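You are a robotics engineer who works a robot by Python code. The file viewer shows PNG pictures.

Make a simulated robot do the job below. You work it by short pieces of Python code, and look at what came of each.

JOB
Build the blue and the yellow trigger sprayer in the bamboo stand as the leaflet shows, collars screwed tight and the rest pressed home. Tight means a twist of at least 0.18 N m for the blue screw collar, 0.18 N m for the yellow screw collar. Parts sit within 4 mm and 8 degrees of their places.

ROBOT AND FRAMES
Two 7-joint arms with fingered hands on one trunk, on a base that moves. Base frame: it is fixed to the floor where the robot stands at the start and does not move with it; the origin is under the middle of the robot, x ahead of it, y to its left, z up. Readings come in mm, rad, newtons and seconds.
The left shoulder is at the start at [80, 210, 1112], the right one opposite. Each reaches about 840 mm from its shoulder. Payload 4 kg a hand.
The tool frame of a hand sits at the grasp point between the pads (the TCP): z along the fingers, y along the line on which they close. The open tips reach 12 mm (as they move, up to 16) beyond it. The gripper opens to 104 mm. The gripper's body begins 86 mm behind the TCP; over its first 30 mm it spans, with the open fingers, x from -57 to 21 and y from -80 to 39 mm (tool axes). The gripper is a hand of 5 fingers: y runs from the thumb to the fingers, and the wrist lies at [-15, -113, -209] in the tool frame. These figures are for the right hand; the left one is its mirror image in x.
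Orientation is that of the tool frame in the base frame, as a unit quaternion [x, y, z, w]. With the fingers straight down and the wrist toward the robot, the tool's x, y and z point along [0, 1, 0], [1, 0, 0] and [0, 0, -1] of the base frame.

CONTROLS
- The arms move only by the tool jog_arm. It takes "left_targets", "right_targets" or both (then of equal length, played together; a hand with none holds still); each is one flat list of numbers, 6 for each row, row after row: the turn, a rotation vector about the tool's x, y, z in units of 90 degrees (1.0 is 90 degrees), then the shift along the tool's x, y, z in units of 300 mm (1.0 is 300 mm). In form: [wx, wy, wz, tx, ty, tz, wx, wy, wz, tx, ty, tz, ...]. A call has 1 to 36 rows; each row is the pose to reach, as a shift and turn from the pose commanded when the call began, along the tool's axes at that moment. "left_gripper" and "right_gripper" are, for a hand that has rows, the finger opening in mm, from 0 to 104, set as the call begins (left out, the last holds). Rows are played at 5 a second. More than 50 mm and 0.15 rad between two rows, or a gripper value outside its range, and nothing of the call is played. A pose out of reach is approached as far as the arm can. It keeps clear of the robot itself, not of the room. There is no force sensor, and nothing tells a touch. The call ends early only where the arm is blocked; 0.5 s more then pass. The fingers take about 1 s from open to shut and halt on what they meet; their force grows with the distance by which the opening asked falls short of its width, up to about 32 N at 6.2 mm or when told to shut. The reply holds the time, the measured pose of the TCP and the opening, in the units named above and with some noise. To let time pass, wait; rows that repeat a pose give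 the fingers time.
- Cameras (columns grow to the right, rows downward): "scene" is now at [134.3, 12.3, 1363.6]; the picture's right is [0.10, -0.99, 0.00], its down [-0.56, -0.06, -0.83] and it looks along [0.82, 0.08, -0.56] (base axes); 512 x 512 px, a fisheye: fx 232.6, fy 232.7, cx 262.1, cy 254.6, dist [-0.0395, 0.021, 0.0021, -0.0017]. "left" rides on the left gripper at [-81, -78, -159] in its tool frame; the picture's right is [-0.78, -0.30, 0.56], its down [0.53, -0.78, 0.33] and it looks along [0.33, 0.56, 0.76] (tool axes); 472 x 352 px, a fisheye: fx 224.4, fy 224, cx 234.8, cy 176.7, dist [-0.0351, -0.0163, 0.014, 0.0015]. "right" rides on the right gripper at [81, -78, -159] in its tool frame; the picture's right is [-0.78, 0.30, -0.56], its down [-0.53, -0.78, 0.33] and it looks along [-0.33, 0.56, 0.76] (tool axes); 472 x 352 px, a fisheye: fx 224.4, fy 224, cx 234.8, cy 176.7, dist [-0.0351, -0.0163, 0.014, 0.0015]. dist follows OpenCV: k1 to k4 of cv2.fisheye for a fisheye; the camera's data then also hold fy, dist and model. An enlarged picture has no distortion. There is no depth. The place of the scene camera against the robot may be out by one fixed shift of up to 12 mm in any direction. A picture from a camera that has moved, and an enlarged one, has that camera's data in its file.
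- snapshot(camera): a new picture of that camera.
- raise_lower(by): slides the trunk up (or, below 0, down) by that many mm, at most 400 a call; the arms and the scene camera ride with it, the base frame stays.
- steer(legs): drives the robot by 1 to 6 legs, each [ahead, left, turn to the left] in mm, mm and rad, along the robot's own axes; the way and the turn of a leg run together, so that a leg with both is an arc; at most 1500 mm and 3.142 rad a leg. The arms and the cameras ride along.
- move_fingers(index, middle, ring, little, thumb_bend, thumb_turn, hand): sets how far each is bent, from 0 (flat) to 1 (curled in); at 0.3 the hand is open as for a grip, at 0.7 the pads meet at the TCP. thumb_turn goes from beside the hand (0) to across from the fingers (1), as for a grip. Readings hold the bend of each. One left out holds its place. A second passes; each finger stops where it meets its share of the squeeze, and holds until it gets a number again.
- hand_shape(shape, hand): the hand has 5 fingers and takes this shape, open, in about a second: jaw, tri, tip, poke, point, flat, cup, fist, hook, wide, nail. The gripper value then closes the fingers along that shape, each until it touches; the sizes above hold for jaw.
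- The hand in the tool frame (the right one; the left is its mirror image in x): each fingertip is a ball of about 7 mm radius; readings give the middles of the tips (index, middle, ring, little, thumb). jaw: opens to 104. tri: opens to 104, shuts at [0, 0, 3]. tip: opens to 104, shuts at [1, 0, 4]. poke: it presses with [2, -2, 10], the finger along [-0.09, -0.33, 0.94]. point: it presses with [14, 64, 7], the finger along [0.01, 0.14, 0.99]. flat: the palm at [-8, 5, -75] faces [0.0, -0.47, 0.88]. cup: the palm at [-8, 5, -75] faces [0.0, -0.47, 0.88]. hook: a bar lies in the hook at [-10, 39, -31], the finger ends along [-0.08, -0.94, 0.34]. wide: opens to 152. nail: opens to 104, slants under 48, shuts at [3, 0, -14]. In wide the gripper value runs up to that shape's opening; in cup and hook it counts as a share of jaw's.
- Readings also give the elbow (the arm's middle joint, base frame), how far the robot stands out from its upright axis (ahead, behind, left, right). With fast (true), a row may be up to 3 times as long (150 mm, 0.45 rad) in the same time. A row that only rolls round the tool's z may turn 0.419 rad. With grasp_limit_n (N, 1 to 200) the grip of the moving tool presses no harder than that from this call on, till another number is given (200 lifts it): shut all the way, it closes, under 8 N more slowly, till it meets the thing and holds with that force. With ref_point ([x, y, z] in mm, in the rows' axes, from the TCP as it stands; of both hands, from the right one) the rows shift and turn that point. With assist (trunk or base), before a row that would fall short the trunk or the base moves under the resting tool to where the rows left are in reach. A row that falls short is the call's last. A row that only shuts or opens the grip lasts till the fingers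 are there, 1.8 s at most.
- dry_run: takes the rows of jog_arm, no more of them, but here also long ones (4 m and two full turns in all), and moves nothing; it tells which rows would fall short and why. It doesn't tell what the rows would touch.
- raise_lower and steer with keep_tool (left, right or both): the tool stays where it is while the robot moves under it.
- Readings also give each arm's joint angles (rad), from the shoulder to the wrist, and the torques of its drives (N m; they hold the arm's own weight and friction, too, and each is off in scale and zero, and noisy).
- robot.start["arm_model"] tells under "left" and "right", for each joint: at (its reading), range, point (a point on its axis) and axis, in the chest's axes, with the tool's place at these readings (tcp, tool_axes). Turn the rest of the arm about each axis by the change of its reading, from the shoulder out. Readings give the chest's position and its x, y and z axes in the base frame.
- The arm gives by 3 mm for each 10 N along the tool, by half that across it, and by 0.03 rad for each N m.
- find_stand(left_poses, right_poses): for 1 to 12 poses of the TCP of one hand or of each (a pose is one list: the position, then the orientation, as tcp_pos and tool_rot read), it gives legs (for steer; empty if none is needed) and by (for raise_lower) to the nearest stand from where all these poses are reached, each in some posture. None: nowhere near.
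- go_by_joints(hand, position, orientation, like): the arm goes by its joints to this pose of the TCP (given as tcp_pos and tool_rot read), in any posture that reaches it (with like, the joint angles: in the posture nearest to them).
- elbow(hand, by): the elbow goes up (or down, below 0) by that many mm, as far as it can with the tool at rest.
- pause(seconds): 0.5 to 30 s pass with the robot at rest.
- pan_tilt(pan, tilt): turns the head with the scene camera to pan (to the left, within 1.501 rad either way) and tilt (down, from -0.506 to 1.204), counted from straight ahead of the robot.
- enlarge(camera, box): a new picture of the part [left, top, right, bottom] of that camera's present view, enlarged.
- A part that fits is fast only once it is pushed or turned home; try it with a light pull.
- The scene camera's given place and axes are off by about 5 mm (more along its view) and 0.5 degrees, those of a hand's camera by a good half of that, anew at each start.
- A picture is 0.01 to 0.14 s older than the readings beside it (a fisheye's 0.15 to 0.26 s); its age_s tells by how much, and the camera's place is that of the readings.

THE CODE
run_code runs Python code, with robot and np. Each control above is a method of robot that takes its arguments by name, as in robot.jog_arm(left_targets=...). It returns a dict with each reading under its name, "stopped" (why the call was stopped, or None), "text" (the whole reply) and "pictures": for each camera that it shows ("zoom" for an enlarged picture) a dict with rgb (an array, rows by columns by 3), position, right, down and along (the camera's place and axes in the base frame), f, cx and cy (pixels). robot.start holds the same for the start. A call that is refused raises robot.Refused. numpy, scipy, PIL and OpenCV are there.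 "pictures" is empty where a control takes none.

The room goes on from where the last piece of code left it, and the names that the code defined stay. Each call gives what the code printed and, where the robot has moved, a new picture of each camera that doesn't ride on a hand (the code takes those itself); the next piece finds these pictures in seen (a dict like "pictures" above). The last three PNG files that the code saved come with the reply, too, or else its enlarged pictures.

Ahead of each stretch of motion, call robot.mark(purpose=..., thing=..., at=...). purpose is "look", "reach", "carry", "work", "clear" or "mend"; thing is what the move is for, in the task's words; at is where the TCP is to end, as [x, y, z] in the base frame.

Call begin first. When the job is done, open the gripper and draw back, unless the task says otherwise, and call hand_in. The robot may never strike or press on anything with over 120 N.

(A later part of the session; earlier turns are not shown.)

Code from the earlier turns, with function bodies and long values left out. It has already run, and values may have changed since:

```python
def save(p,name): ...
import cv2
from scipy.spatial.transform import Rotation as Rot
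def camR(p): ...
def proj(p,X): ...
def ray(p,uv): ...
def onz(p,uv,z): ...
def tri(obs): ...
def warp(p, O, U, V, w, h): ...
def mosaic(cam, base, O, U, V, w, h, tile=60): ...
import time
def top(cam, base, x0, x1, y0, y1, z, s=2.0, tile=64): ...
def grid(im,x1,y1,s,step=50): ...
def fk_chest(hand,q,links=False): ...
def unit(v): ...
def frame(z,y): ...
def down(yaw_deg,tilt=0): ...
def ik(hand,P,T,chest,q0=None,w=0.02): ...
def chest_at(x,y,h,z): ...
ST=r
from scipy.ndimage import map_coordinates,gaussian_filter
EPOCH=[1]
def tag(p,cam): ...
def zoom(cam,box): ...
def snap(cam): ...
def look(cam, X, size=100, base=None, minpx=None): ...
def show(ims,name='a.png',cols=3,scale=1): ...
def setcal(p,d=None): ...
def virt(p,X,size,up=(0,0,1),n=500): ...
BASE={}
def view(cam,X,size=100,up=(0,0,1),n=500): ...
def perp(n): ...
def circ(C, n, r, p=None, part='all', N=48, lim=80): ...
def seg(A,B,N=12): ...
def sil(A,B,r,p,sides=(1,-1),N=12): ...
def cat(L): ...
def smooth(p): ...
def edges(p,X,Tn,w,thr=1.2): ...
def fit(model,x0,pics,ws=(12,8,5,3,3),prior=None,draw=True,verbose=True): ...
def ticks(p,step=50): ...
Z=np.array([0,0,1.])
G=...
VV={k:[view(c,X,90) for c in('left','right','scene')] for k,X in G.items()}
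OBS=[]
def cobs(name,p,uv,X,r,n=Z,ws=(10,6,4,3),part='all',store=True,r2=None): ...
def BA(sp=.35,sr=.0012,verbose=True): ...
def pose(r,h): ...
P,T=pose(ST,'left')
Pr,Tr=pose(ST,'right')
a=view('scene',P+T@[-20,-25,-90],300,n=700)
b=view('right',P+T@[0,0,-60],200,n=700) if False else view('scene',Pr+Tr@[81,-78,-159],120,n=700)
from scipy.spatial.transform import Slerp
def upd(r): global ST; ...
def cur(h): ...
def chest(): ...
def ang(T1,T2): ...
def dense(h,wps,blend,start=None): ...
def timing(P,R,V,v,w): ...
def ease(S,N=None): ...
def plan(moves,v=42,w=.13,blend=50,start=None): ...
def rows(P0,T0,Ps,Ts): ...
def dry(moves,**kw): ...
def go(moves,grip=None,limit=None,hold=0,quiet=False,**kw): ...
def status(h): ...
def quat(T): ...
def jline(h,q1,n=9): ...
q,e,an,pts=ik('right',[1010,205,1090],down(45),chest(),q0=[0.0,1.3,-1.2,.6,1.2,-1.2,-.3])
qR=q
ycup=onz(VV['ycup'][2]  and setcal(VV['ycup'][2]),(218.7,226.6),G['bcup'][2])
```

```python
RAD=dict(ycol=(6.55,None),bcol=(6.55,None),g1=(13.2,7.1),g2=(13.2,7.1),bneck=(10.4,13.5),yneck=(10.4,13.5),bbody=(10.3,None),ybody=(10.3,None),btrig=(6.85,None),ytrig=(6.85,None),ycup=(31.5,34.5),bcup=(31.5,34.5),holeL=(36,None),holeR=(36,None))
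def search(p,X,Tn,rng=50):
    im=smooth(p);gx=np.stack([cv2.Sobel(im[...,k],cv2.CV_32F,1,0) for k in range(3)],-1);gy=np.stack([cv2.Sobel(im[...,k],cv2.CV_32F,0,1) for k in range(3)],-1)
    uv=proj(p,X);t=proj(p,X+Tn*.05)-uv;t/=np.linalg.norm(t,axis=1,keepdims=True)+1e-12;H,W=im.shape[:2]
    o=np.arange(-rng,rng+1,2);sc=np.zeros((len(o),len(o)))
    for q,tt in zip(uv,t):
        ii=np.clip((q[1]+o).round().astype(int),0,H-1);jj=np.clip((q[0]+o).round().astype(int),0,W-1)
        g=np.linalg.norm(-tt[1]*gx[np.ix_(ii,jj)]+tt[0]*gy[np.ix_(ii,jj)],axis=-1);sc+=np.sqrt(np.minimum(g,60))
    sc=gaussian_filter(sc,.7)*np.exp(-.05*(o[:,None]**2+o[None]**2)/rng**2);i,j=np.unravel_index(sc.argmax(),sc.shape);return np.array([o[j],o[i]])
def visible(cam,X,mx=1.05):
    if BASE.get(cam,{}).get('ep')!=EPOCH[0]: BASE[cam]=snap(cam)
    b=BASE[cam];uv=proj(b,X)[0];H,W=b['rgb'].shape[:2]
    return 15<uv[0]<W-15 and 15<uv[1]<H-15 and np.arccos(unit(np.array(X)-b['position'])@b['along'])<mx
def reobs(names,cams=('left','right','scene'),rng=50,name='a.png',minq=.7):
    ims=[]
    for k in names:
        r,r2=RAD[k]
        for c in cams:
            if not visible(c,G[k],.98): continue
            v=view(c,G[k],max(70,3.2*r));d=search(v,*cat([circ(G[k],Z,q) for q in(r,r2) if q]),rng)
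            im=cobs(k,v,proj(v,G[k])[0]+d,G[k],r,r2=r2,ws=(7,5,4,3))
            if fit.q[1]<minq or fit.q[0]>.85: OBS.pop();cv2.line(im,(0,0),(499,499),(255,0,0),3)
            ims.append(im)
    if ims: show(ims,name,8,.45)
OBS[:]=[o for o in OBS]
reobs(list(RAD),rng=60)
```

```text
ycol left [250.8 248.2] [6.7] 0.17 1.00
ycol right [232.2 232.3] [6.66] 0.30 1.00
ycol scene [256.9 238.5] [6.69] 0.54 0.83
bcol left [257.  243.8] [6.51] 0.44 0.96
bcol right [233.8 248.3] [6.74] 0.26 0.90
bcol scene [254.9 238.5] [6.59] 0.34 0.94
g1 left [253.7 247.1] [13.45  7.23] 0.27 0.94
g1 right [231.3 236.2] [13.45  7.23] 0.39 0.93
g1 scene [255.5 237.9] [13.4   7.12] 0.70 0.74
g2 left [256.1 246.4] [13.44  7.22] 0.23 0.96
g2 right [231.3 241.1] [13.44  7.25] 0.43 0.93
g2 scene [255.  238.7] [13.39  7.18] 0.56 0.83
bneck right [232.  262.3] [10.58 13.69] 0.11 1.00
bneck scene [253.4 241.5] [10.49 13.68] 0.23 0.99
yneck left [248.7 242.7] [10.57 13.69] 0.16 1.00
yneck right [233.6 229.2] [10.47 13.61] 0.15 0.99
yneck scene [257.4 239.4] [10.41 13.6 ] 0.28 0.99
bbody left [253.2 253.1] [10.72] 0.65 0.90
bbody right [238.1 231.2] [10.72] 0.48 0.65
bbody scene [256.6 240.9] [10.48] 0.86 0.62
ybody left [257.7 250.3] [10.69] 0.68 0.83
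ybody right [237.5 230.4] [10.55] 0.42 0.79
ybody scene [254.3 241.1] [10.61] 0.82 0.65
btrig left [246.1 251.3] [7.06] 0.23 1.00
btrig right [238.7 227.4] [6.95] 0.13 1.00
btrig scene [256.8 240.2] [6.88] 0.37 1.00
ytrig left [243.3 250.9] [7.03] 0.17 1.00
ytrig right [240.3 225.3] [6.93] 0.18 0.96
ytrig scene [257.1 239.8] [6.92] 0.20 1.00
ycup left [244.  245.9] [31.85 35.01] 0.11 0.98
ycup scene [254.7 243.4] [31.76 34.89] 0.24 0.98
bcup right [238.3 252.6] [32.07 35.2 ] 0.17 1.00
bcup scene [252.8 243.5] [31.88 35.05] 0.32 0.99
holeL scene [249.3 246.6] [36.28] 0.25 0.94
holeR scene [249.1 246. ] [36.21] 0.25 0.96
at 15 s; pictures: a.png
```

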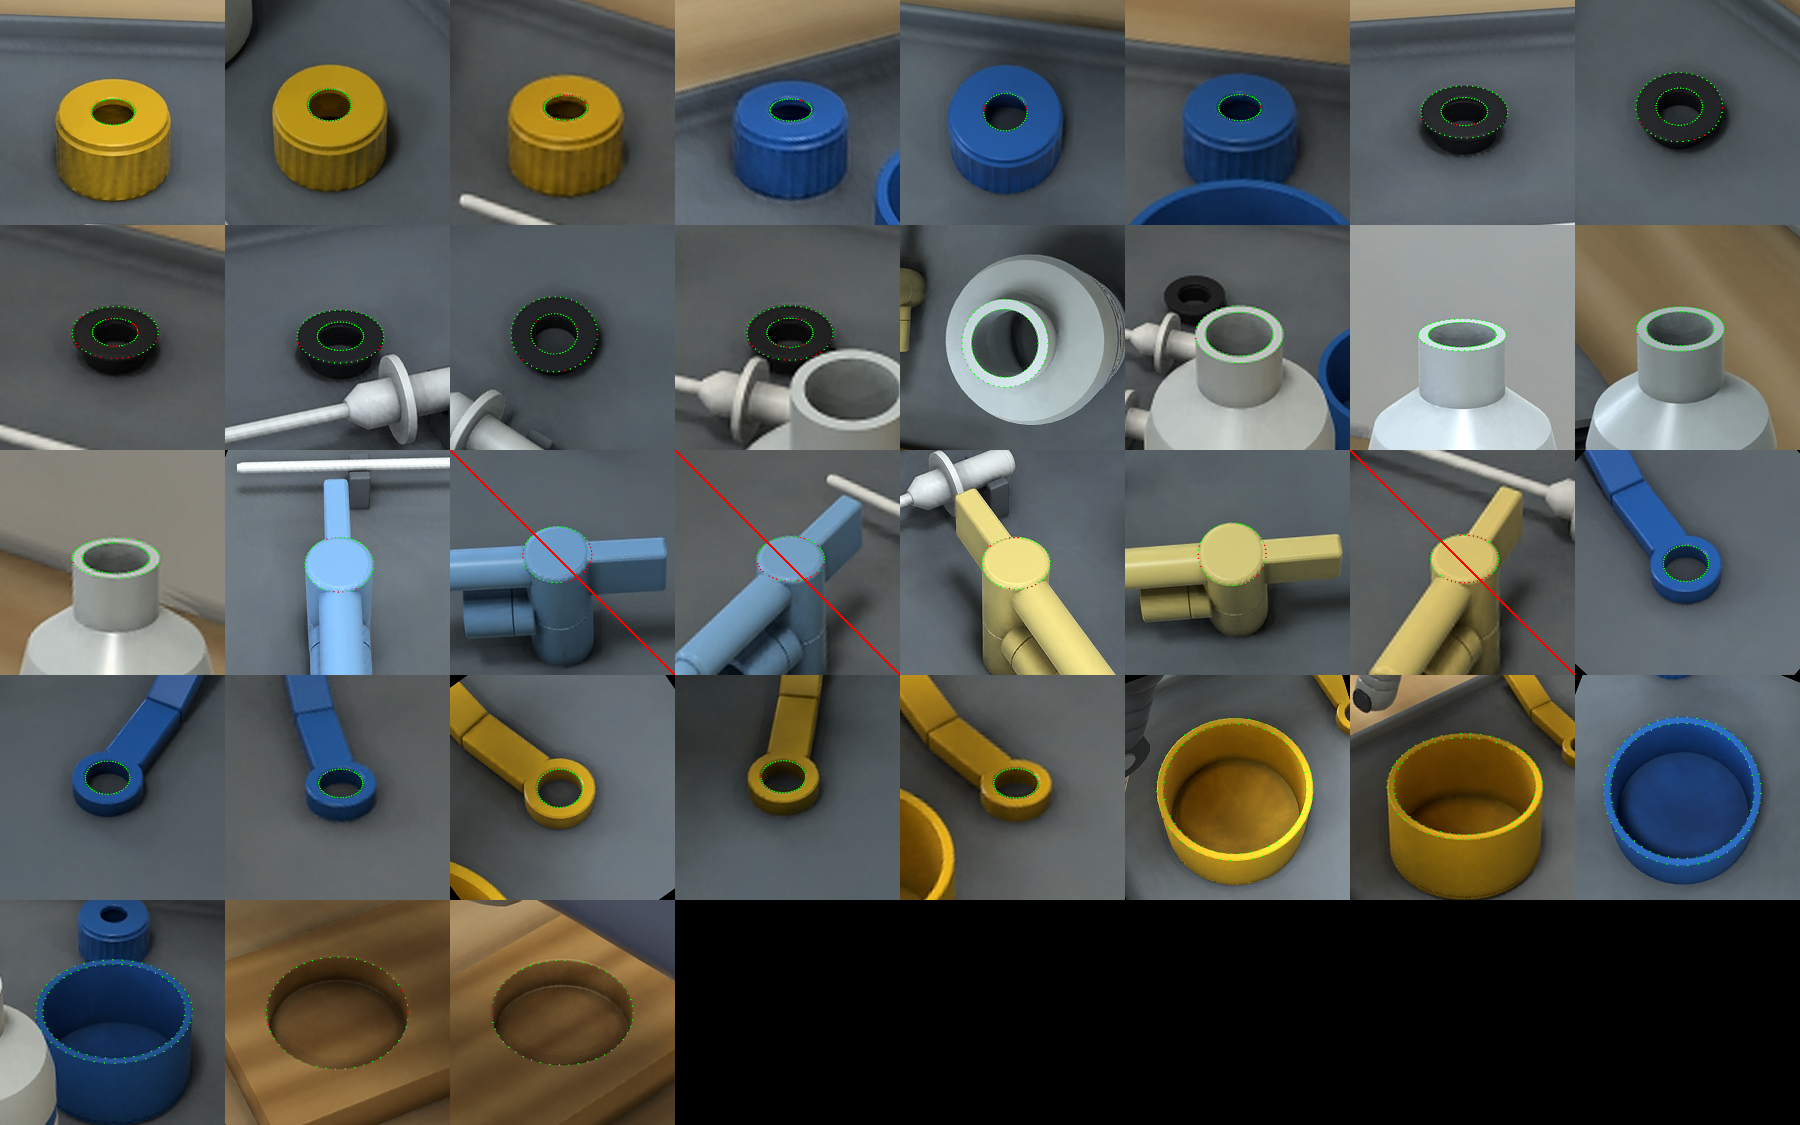

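```python
OBS[:]=[o for o in OBS if 'body' not in o['name']]
t0=time.time();BA(sp=.8,sr=.0015);print(time.time()-t0)
```

```text
left [ 0.13  0.25 -7.29] [-2.46 -4.54  0.74] sd [1.51 1.39 2.03] [2.32 2.28 2.45]
right [-1.97  0.44  2.12] [-1.07  1.18  0.37] sd [1.72 1.35 1.98] [2.21 2.06 2.32]
scene [0.9  2.04 1.87] [-3.65  3.42 -2.88] sd [1.66 1.99 2.16] [2.24 2.45 2.53]
('left', 1) [ 0.    0.3  -0.32] [-0.95 -0.09  0.44]
('left', 5) [ 0.01 -0.28 -0.11] [ 0.58 -0.47 -0.34]
('right', 1) [-0.18 -0.24 -0.14] [-0.04  0.52  0.35]
('right', 5) [-0.01  0.28  0.34] [-0.11 -0.35 -0.3 ]
('scene', 1) [ 0.06 -0.12 -0.05] [0.53 0.47 0.5 ]
('scene', 5) [-0.05  0.15  0.07] [-0.71 -0.31 -0.64]
bcol [1104.4   228.03  890.32    6.55] [2.22 1.72 2.86] [0.22 0.05 0.1  0.08 0.03 0.08]
bcup [1014.18  217.15  908.04   31.58] [1.96 1.59 2.8 ] [0.1  0.02 0.03 0.03 0.11]
bneck [ 891.06  254.9  1022.83   10.41] [1.55 1.37 2.51] [0.04 0.04 0.03 0.   0.02]
btrig [945.94 539.13 874.29   6.88] [1.81 1.77 2.79] [0.03 0.12 0.02 0.02 0.03 0.04]
g1 [1106.72  387.84  878.03   13.27] [2.18 1.76 2.84] [0.05 0.08 0.02 0.02 0.01 0.07]
g2 [1077.31  319.92  877.94   13.26] [2.1  1.68 2.83] [0.03 0.03 0.07 0.03 0.03 0.03]
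holeL [805.16 -41.47 890.15  35.93] [1.82 1.94 3.  ] [0.06 0.02 0.03 0.06]
holeR [ 788.45 -156.88  904.06   34.9 ] [27.59 25.37 41.73] [0.05 0.05]
ycol [1095.61  456.8   890.06    6.59] [2.15 1.8  2.8 ] [0.06 0.01 0.03 0.05 0.04 0.06]
ycup [801.09 556.47 906.97  31.6 ] [1.57 1.69 2.73] [0.11 0.01 0.07]
yneck [1085.71  536.63 1023.27   10.35] [2.06 1.8  2.53] [0.06 0.01 0.02 0.03 0.06]
ytrig [886.92 566.89 874.04   6.87] [1.72 1.79 2.79] [0.05 0.05 0.07 0.03 0.05 0.04]
6.501396417617798
at 15 s; pictures: none, as the robot has not moved
```

```python
G['holeR']=onz(setcal(VV['holeR'][2]),(232,269.2),G['holeL'][2]);print(G['holeR'])
G.update(ypis=[762,467,882],bpis=[869,392,882],ynoz=[1025,596,878],bnoz=[735,181,878],yshr=[815,335,885],bshr=[803,186,885],t1=[989,320,883],t2=[1038,316,883])
V2={k:[view(c,X,s) for c in('left','right','scene')] for k,X,s in[('ypis',G['ypis'],55),('bpis',G['bpis'],55),('ynoz',G['ynoz'],55),('bnoz',G['bnoz'],55),('yshr',G['yshr'],110),('bshr',G['bshr'],110),('bbody',G['bbody']-[12,0,18],115),('ybody',G['ybody']-[12,0,18],115),('t1',G['t1'],70),('t2',G['t2'],70),('btrig',G['btrig']+[18,22,0],95),('ytrig',G['ytrig']+[0,28,0],95)]}
show([ticks(v) for k in['ypis','bpis','ynoz'] for v in V2[k]],'a.png')
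show([ticks(v) for k in['yshr','bbody','ybody'] for v in V2[k]],'b.png')
show([ticks(v) for k in['t1','btrig','ytrig'] for v in V2[k]],'c.png')
```

```text
[ 797.26 -164.93  890.15]
at 15 s; pictures: a.png, b.png, c.png
```

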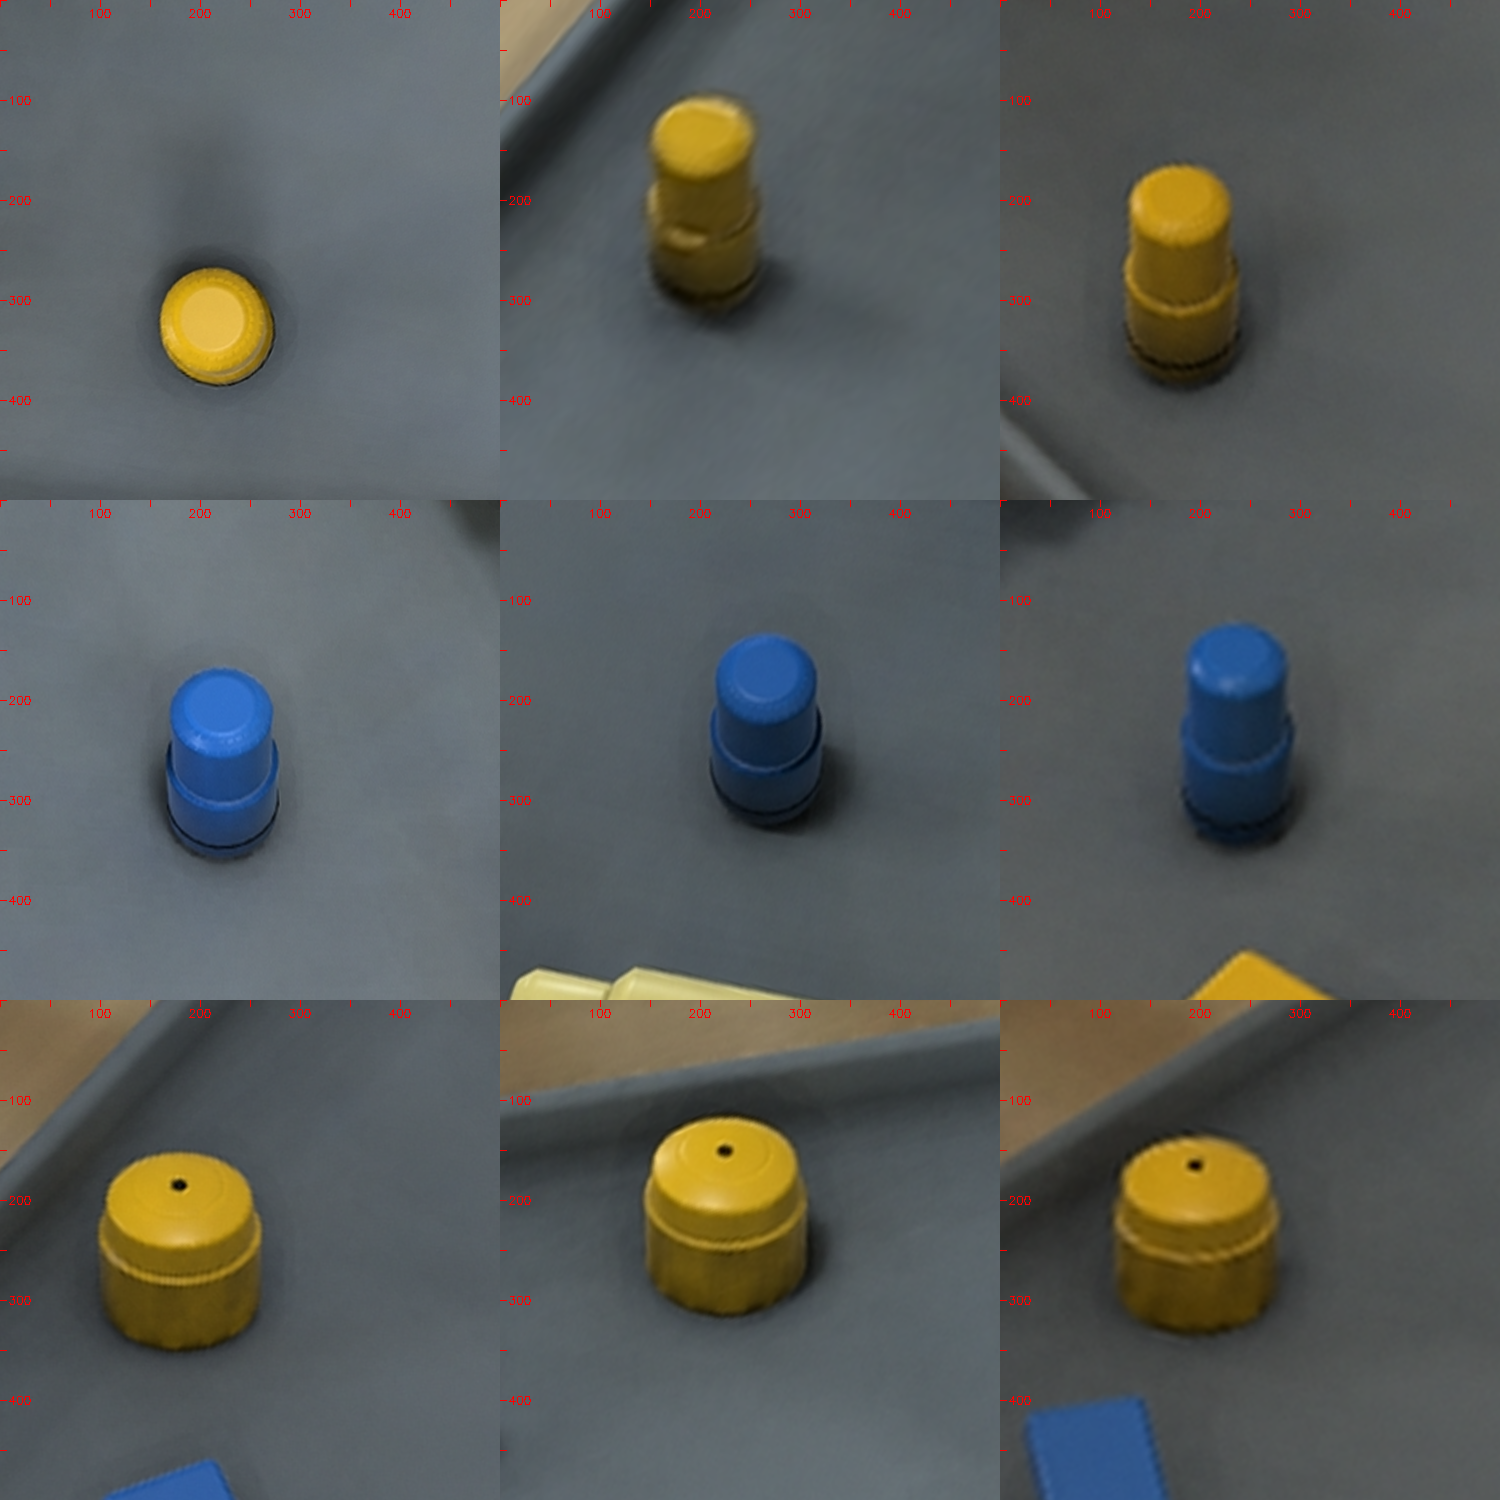

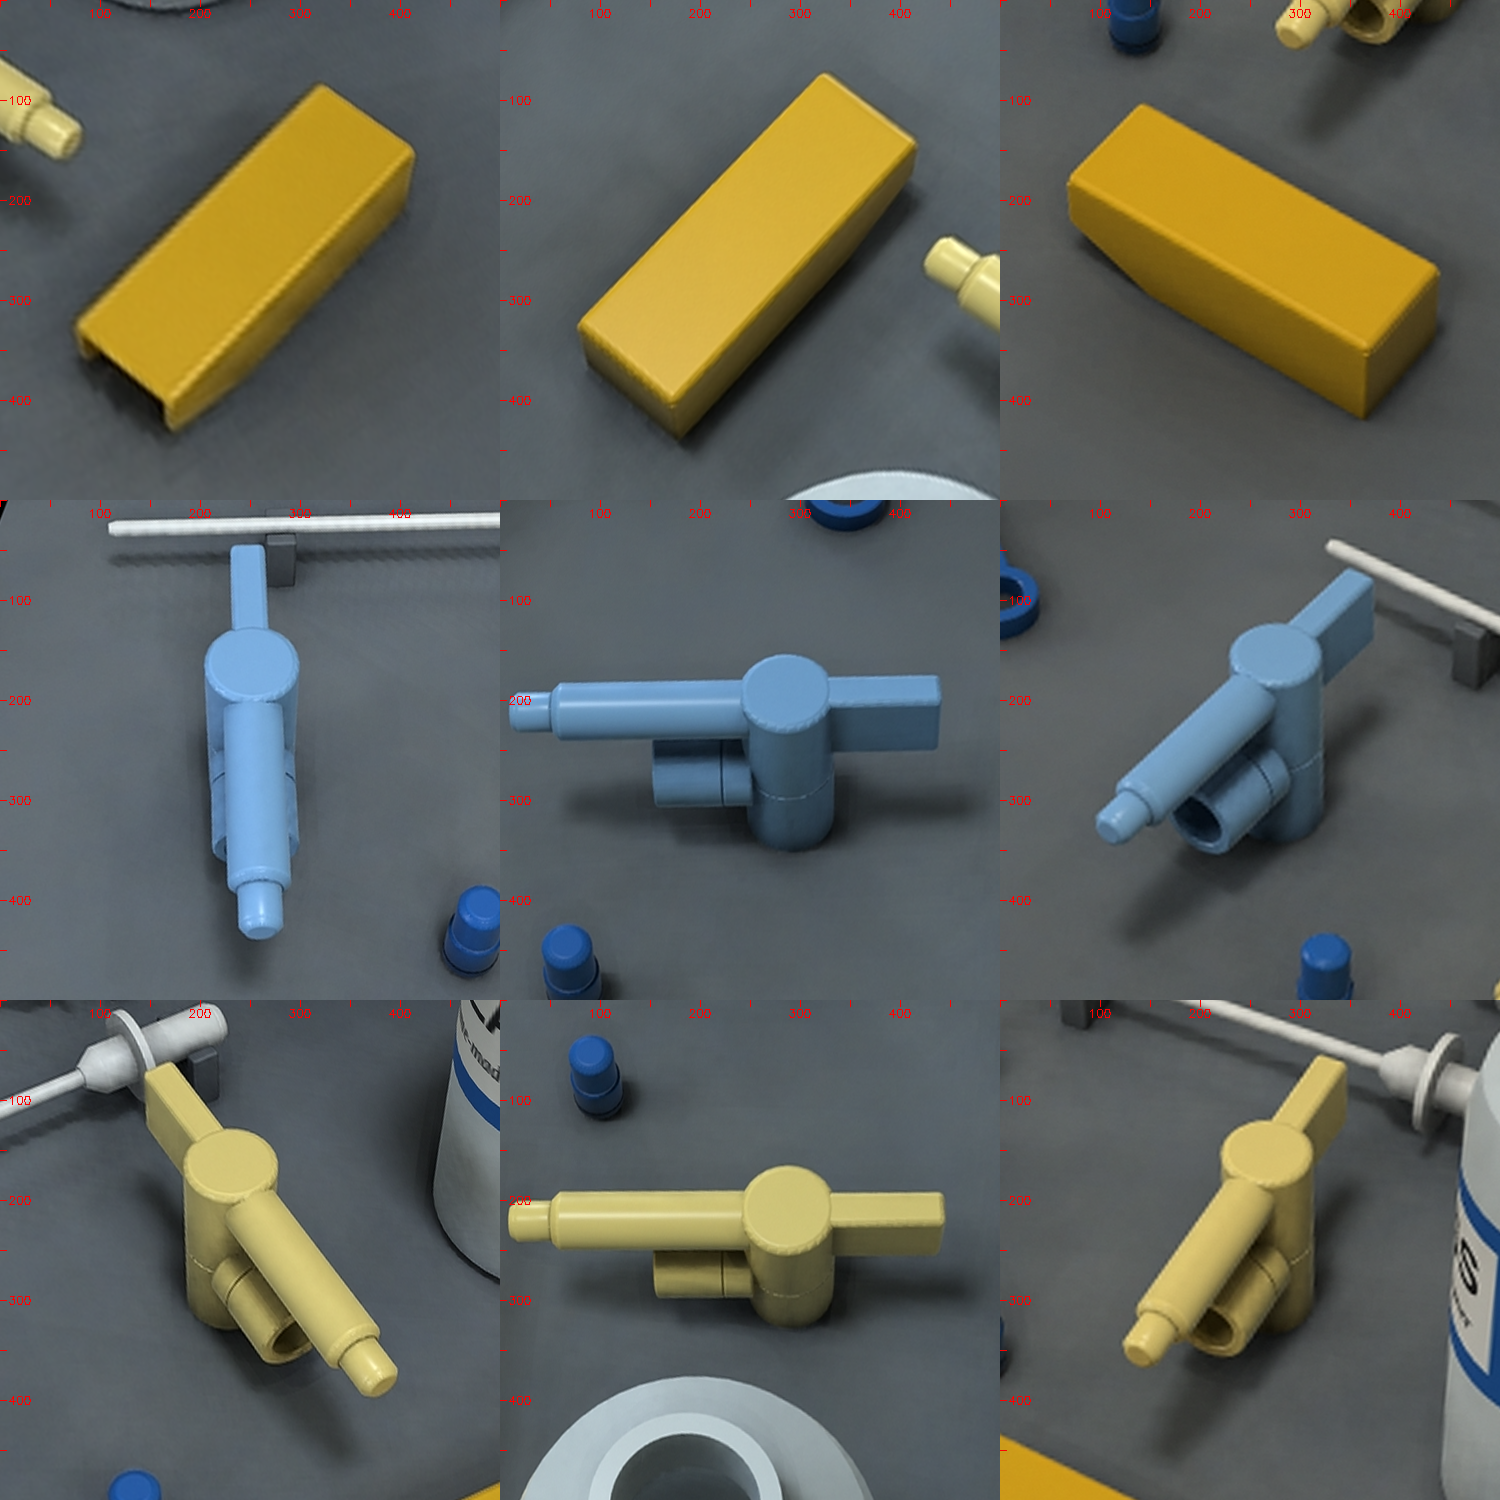

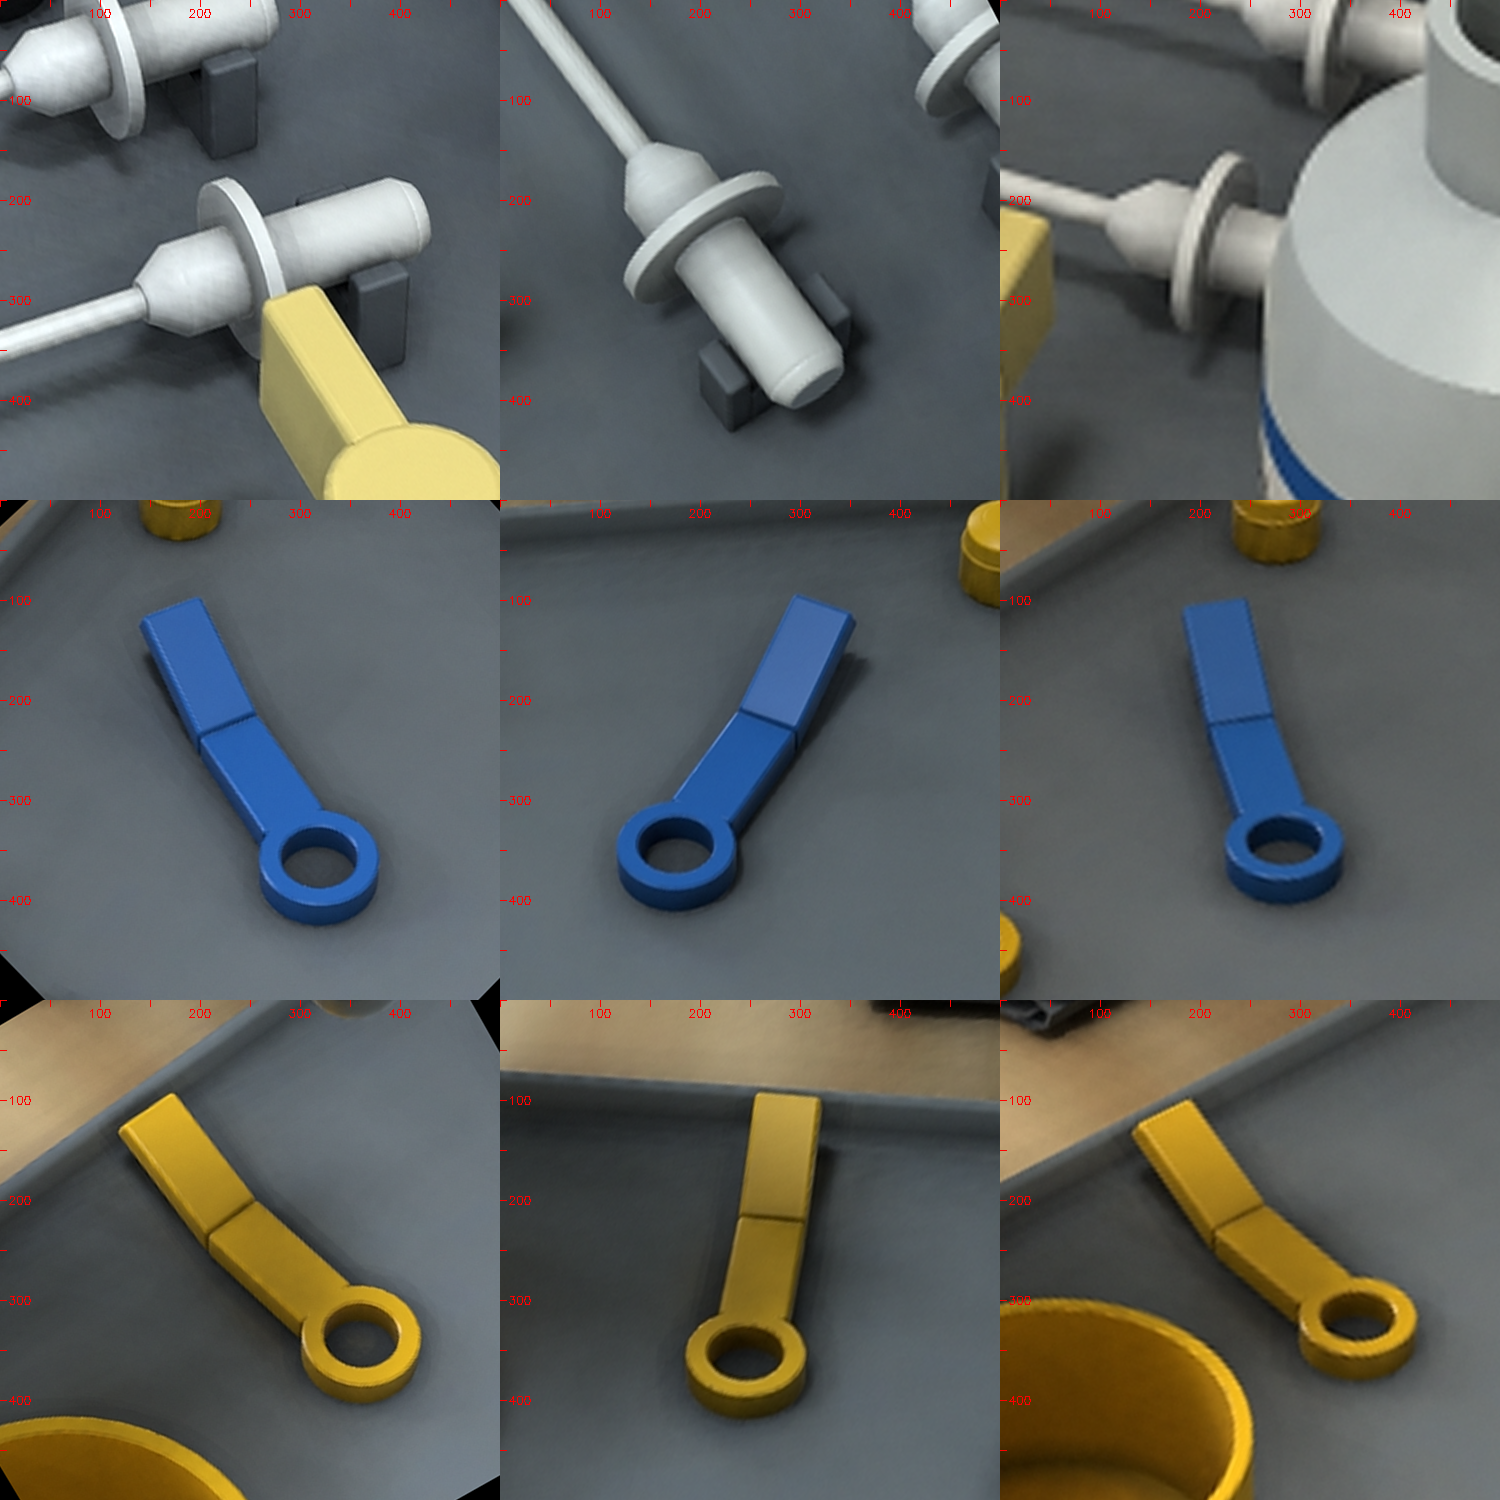

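```python
def inpoly(poly,x,y):
    ins=np.zeros(x.shape,bool);n=len(poly)
    for i in range(n):
        x1,y1=poly[i];x2,y2=poly[(i+1)%n]
        if y1!=y2: ins^=((y1>y)!=(y2>y))&(x<(x2-x1)*(y-y1)/(y2-y1)+x1)
    return ins
class Rev:
    def __init__(s,prof,o=(0,0,0),a=(0,0,1),skip=(),nosil=()):
        s.pr=np.array(prof,float);s.o=np.array(o,float);s.a=unit(a);s.skip=skip;s.nosil=nosil
    def edges(s,cam):
        L=[];n=len(s.pr);d=cam-s.o;hc=d@s.a;d=d-hc*s.a;D=np.linalg.norm(d);e1=d/D;e2=np.cross(s.a,e1)
        for i,(r,h) in enumerate(s.pr):
            if r>0 and i not in s.skip: L.append(circ(s.o+s.a*h,s.a,r,N=40))
            r2,h2=s.pr[(i+1)%n]
            if r>0 and r2>0 and abs(h2-h)>2.2 and i not in s.nosil:
                k=(r2-r)/(h2-h);c=np.clip((r+k*(hc-h))/D,-.999,.999)
                for sg in(1,-1):
                    u=c*e1+sg*np.sqrt(1-c*c)*e2;L.append(seg(s.o+s.a*h+r*u,s.o+s.a*h2+r2*u,10))
        return L
    def inside(s,X):
        d=X-s.o;h=d@s.a;r=np.linalg.norm(d-h[...,None]*s.a,axis=-1);return inpoly(s.pr,r+.12,h)&inpoly(s.pr,np.maximum(r-.12,1e-3),h)
class Prism:
    # polygon in local (x,z), extruded along y
    def __init__(s,poly,y0,y1,skip=()): s.p=np.array(poly,float);s.y=(y0,y1);s.skip=skip
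    def edges(s,cam):
        L=[];n=len(s.p)
        for i in range(n):
            a,b=s.p[i],s.p[(i+1)%n]
            for y in s.y: L.append(seg([a[0],y,a[1]],[b[0],y,b[1]],10))
            if i not in s.skip: L.append(seg([a[0],s.y[0],a[1]],[a[0],s.y[1],a[1]],6))
        return L
    def inside(s,X): return inpoly(s.p,X[...,0],X[...,2])&(X[...,1]>s.y[0]+.05)&(X[...,1]<s.y[1]-.05)
STEP=np.r_[np.arange(.5,12,.6),np.arange(12,110,1.2)]
def part_edges(items,p,vis=False):
    # items: list of (comps,P,R[,use])
    Xs=[];Ts=[]
    for it in items:
        comps,P,R=it[:3]
        if len(it)>3 and not it[3]: continue
        X,T=cat([e for c in comps for e in c.edges(R.T@(p['position']-P))]);Xs.append(X@R.T+P);Ts.append(T@R.T)
    X=np.vstack(Xs);T=np.vstack(Ts)
    if not vis: return X,T
    d=p['position']-X;d/=np.linalg.norm(d,axis=1,keepdims=True);Q=X[:,None]+d[:,None]*STEP[None,:,None];hid=np.zeros(len(X),bool)
    for it in items:
        Ql=(Q-it[1])@it[2]
        for c in it[0]: hid|=c.inside(Ql).any(1)
    return X,T,~hid
def pfit(model,x0,pics,prior,ws=(10,6,4,3),shift=0,verbose=True,excl=None):
    # shift: sd (mm) of a free picture shift per camera
    n=len(x0);x=np.r_[np.array(x0,float),np.zeros(2*len(pics) if shift else 0)];x00=x.copy();pr=np.r_[np.array(prior,float),[shift]*(len(x)-n)]
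    def XT(x,i,vis=False):
        o=part_edges(model(x[:n]),pics[i],vis)
        return (o[0]+(pics[i]['right']*x[n+2*i]+pics[i]['down']*x[n+2*i+1] if shift else 0),)+tuple(o[1:])
    for p in pics: setcal(p)
    for w in ws:
        ob=[]
        for i,p in enumerate(pics):
            X,T,v=XT(x,i,True)
            if excl: v&=~excl(X,p)
            e,nn,ok=edges(p,X,T,w);ob.append((e,nn,ok&v,v))
        def res(x): return np.concatenate([((proj(p,XT(x,i)[0][ok])-e[ok])*nn[ok]).sum(1) for i,(p,(e,nn,ok,v)) in enumerate(zip(pics,ob)) if ok.any()])
        sc=max(w/5,.7)
        for it in range(4):
            r=res(x);J=np.stack([(res(x+np.eye(len(x))[k]*min(pr[k]*.01,.01))-r)/min(pr[k]*.01,.01) for k in range(len(x))],1)
            dx=np.zeros(len(x))
            for _ in range(8):
                wt=1/(1+((r+J@dx)/sc)**2)/4;H=J.T@(J*wt[:,None])+np.diag(1/pr**2);dx=-np.linalg.solve(H,J.T@(wt*r)+(x-x00)/pr**2)
            x=x+dx
            if np.abs(J@dx).max()<.3: break
    ims=[];qs=[]
    for i,(p,(e,nn,ok,v)) in enumerate(zip(pics,ob)):
        im=p['rgb'].copy();uv=proj(p,XT(x,i)[0]);d=np.abs(((uv-e)*nn).sum(1));g=ok&(d<1.5);qs.append(int(g.sum()))
        for q,o in zip(uv[v],g[v]):
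            if abs(q).max()<3000: cv2.circle(im,(int(q[0]*16),int(q[1]*16)),18,(0,255,0) if o else(255,0,0),-1,cv2.LINE_AA,4)
        ims.append(im)
    pfit.ims=ims;pfit.sd=np.sqrt(np.diag(np.linalg.inv(H)))[:n];pfit.n=qs;pfit.shift=x[n:]
    if verbose: print('fit',x[:n],'inl',qs,'of',[int(o[3].sum()) for o in ob],('shift',x[n:]) if shift else '')
    return x[:n]
I3=np.eye(3)
def Rz(a): return Rot.from_euler('z',a).as_matrix()
V2.update({k:[view(c,X,s) for c in('left','right','scene')] for k,X,s in[('ycup',G['ycup']-[0,0,18],110),('bcup',G['bcup']-[0,0,18],110),('ybot',G['yneck']-[0,0,75],200),('bbot',G['bneck']-[0,0,75],200),('ytop',G['yneck']-[0,0,25],90),('ycol',G['ycol']-[0,0,10],55),('g2',G['g2']-[0,0,5],45),('holeL',G['holeL'],130),('tubes',[1012,370,883],220)]})
def cupM(H=40,R=34.7,r=31.6,b=3,c=1.5): return [Rev([(0,-H),(R-c,-H),(R,-H+c),(R,0),(r,0),(r,-H+b),(0,-H+b)],nosil=(4,))]
ims=[]
x=pfit(lambda x:[(cupM(*x[3:]),x[:3],I3)],np.r_[G['ycup'],40,34.7,31.6,3,1.5],[V2['ycup'][0],V2['ycup'][2]],[3]*3+[3,1,1,2,1],shift=.5);ims+=pfit.ims
x=pfit(lambda x:[(cupM(*x[3:]),x[:3],I3)],np.r_[G['bcup'],40,34.7,31.6,3,1.5],V2['bcup'][1:],[3]*3+[3,1,1,2,1],shift=.5);ims+=pfit.ims
def botM(H=155,R=30.5,n=18,h1=32,r1=27.5,h2=50,c=2): return [Rev([(0,-H),(R-c,-H),(R,-H+c),(R,-h2),(r1,-h1),(13.5,-n),(13.5,0),(10.4,0),(10.4,-n),(0,-n)],nosil=(7,),skip=(8,3))]
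x=pfit(lambda x:[(botM(*x[3:]),x[:3],I3)],np.r_[G['yneck'],155,30.5,18,32,27.5,50,2],V2['ybot']+V2['ytop'],[3]*3+[3,2,3,3,2,8,2],shift=.5);ims+=pfit.ims;BOT=x[3:]
show(ims,'a.png',5,.75)
```

```text
fit [801.54 556.72 906.35  39.3   34.78  31.69   3.23   1.45] inl [133, 129] of [138, 136] ('shift', array([-0.57,  0.31,  0.55, -0.47]))
fit [1014.34  217.07  908.5    39.93   34.69   31.62    4.17    1.15] inl [135, 120] of [140, 139] ('shift', array([-0.22,  0.12,  0.23, -0.16]))
fit [1086.17  536.79 1023.35  153.11   31.11   18.91   30.9    28.     43.29    1.87] inl [228, 212, 233, 184, 186, 179] of [233, 224, 236, 233, 224, 236] ('shift', array([-0.1 ,  0.6 , -0.37, -0.29,  0.43, -0.48, -0.06,  0.7 , -0.2 , -0.22,  0.48, -0.42]))
at 15 s; pictures: a.png
```

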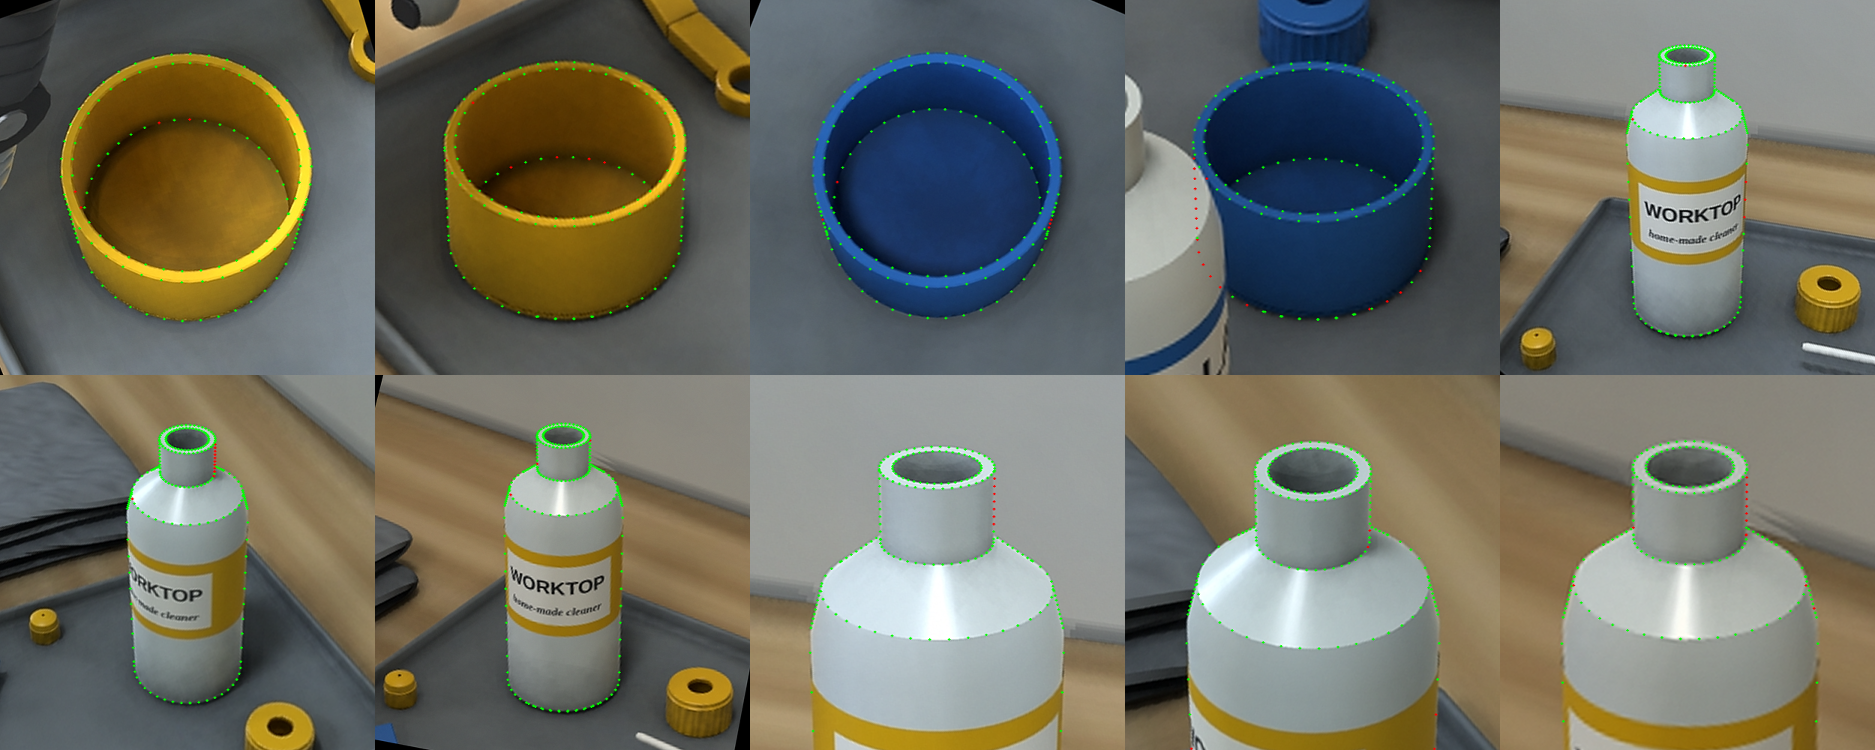

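```python
def colM(H=22,R=17.4,r=6.55,Rt=16.6,h1=2.5): return [Rev([(14,-H),(R,-H),(R,-h1),(Rt,-h1),(Rt,0),(r,0),(r,-3),(14,-3)],nosil=(5,7),skip=(3,7))]
def gasM(H=10,R=13.25,r=7.1,t=2,Rp=10.2,c=1): return [Rev([(r,-H),(Rp-c,-H),(Rp,-H+c),(Rp,-t),(R,-t),(R,0),(r,0)],nosil=(6,))]
def pisM(H=25,R=6.1,r=5.45,h1=12,c=1.8): return [Rev([(0,0),(R-1,0),(R,1),(R,h1),(r,h1),(r,H-c),(r-c,H),(0,H)],skip=(4,))]
def nozM(H=18,R=8.7,h1=11,r=8,h2=15.5,rt=4.5): return [Rev([(0,0),(R,0),(R,h1),(r,h1),(r,h2),(rt,H),(.8,H),(0,H)],skip=(3,5),nosil=(4,))]
MAT=868.3;ims=[]
x=pfit(lambda x:[(colM(*x[3:]),x[:3],I3)],np.r_[G['ycol'],22,17.4,6.55,16.6,2.5],V2['ycol'],[3]*3+[3,1,1,1,1],shift=.5);ims+=pfit.ims;COL=x[3:]
x=pfit(lambda x:[(gasM(*x[3:]),x[:3],I3)],np.r_[G['g2'],10,13.25,7.1,2,10.2,1],V2['g2'],[3]*3+[3,1,1,1,1,1],shift=.5);ims+=pfit.ims;GAS=x[3:]
for k,us in dict(bpis=[(222,204),(268,172),(238,149)],ypis=[(212,319),(203,128),(180,192)]).items():
    X,e=tri(list(zip(V2[k],us)));print(k,X,e)
    x=pfit(lambda x:[(pisM(*x[3:]),x[:3],I3)],np.r_[X-[0,0,25],25,6.1,5.45,12,1.8],V2[k],[3]*3+[3,1,1,3,1],shift=.5);ims+=pfit.ims;G[k]=x[:3]
    if k=='bpis':PIS=x[3:]
X,e=tri(list(zip(V2['ynoz'],[(179,185),(225,151),(195,165)])));print(X,e)
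x=pfit(lambda x:[(nozM(*x[3:]),x[:3],I3)],np.r_[X-[0,0,18],18,8.7,11,8,15.5,4.5],V2['ynoz'],[3]*3+[2,1,2,1,2,.1],shift=.5);ims+=pfit.ims;NOZ=x[3:];G['ynoz']=x[:3]
def bodyM(H=51,R=10.2,hb=7,rb=6.55,Lb=54,rs=4.7,Ls=64,hc=32,rc=8.4,ri=6.4,Lc=32,Lf=35,hf=16,wf=3.6,zf=1):
    # origin: top of the post; barrel along -x
    return [Rev([(0,-H),(R,-H),(R,-.6),(R-.6,0),(0,0)],skip=(2,)),Rev([(0,9),(rb,9),(rb,Lb-1.2),(rb-1.2,Lb),(rs,Lb),(rs,Ls-1.5),(rs-1.5,Ls),(0,Ls)],o=(0,0,-hb),a=(-1,0,0),skip=(1,4)),
      Rev([(0,8),(rc,8),(rc,Lc),(ri,Lc),(ri,16),(0,16)],o=(0,0,-hc),a=(-1,0,0),skip=(1,4),nosil=(3,)),Prism([(9,-zf),(Lf,-zf),(Lf,-hf),(9,-hf)],-wf,wf,skip=(0,3))]
b0=[51,10.2,7,6.55,54,4.7,64,32,8.4,6.4,32,35,16,3.6,1]
for k in('bbody','ybody'):
    X,e=tri(list(zip(V2[k],dict(bbody=[(252,163),(286,191),(276,156)],ybody=[(231,162),(287,207),(267,152)])[k])));print(X,e)
    x=pfit(lambda x:[(bodyM(*x[4:]),x[:3],Rz(x[3]))],np.r_[X,-.06,b0],V2[k],[3]*3+[.1]+[3,1,2,1,3,1,3,3,1,1,3,3,3,1,1],ws=(12,10,6,4,3,3),shift=.5);ims+=pfit.ims;b0=x[4:];G[k]=x[:3];G[k+'_yaw']=x[3]
BODY=b0
show(ims[:15],'a.png',5,.75);show(ims[15:],'b.png',3)
```

```text
fit [1096.04  456.92  889.89   20.56   17.81    6.62   17.01    3.1 ] inl [139, 151, 108] of [181, 189, 182] ('shift', array([ 0.05,  0.8 , -0.15, -0.24,  0.38, -0.61]))
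fit [1077.47  319.94  877.73    8.97   13.25    7.13    1.13    9.76   -0.08] inl [148, 100, 48] of [158, 140, 158] ('shift', array([ 0.22,  0.54, -0.24, -0.32,  0.32, -0.32]))
bpis [870.32 394.92 894.56] [1.0, 0.3, 0.8]
fit [870.23 394.92 868.79  26.09   6.07   5.39  14.23   1.57] inl [107, 115, 82] of [168, 168, 172] ('shift', array([ 0.07,  0.54,  0.12, -0.17,  0.49, -0.2 ]))
ypis [754.2  470.44 894.91] [0.7, 0.3, 0.5]
fit [754.16 470.45 871.14  24.04   6.24   5.44  10.92   2.01] inl [163, 80, 104] of [172, 169, 169] ('shift', array([-0.15,  0.58,  0.24, -0.12,  0.48, -0.02]))
[1024.83  604.1   885.42] [0.7, 0.2, 0.6]
fit [1024.98  604.29  868.68   16.55    9.      9.93    8.02   14.52    4.5 ] inl [150, 148, 134] of [167, 168, 168] ('shift', array([-0.24,  0.65, -0.12, -0.28,  0.51, -0.43]))
[921.14 439.99 919.49] [0.6, 0.5, 0.6]
fit [921.22 440.09 919.42  -0.08  50.5   11.04   7.97   5.89  52.44   4.45  61.33  32.2    7.84   5.7   30.2   33.77  16.85   3.99  -0.77] inl [208, 209, 263] of [306, 272, 362] ('shift', array([-0.08,  0.7 ,  0.04, -0.15,  0.53, -0.46]))
[913.53 340.54 920.08] [0.7, 0.5, 0.7]
fit [913.68 340.57 919.43  -0.08  50.27  11.03   7.96   5.79  52.34   4.45  61.3   30.13   9.34   7.66  29.99  33.8   17.01   3.91  -0.78] inl [250, 196, 230] of [323, 257, 333] ('shift', array([ 0.2 ,  0.71,  0.03, -0.17,  0.47, -0.52]))
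at 15 s; pictures: a.png, b.png
```

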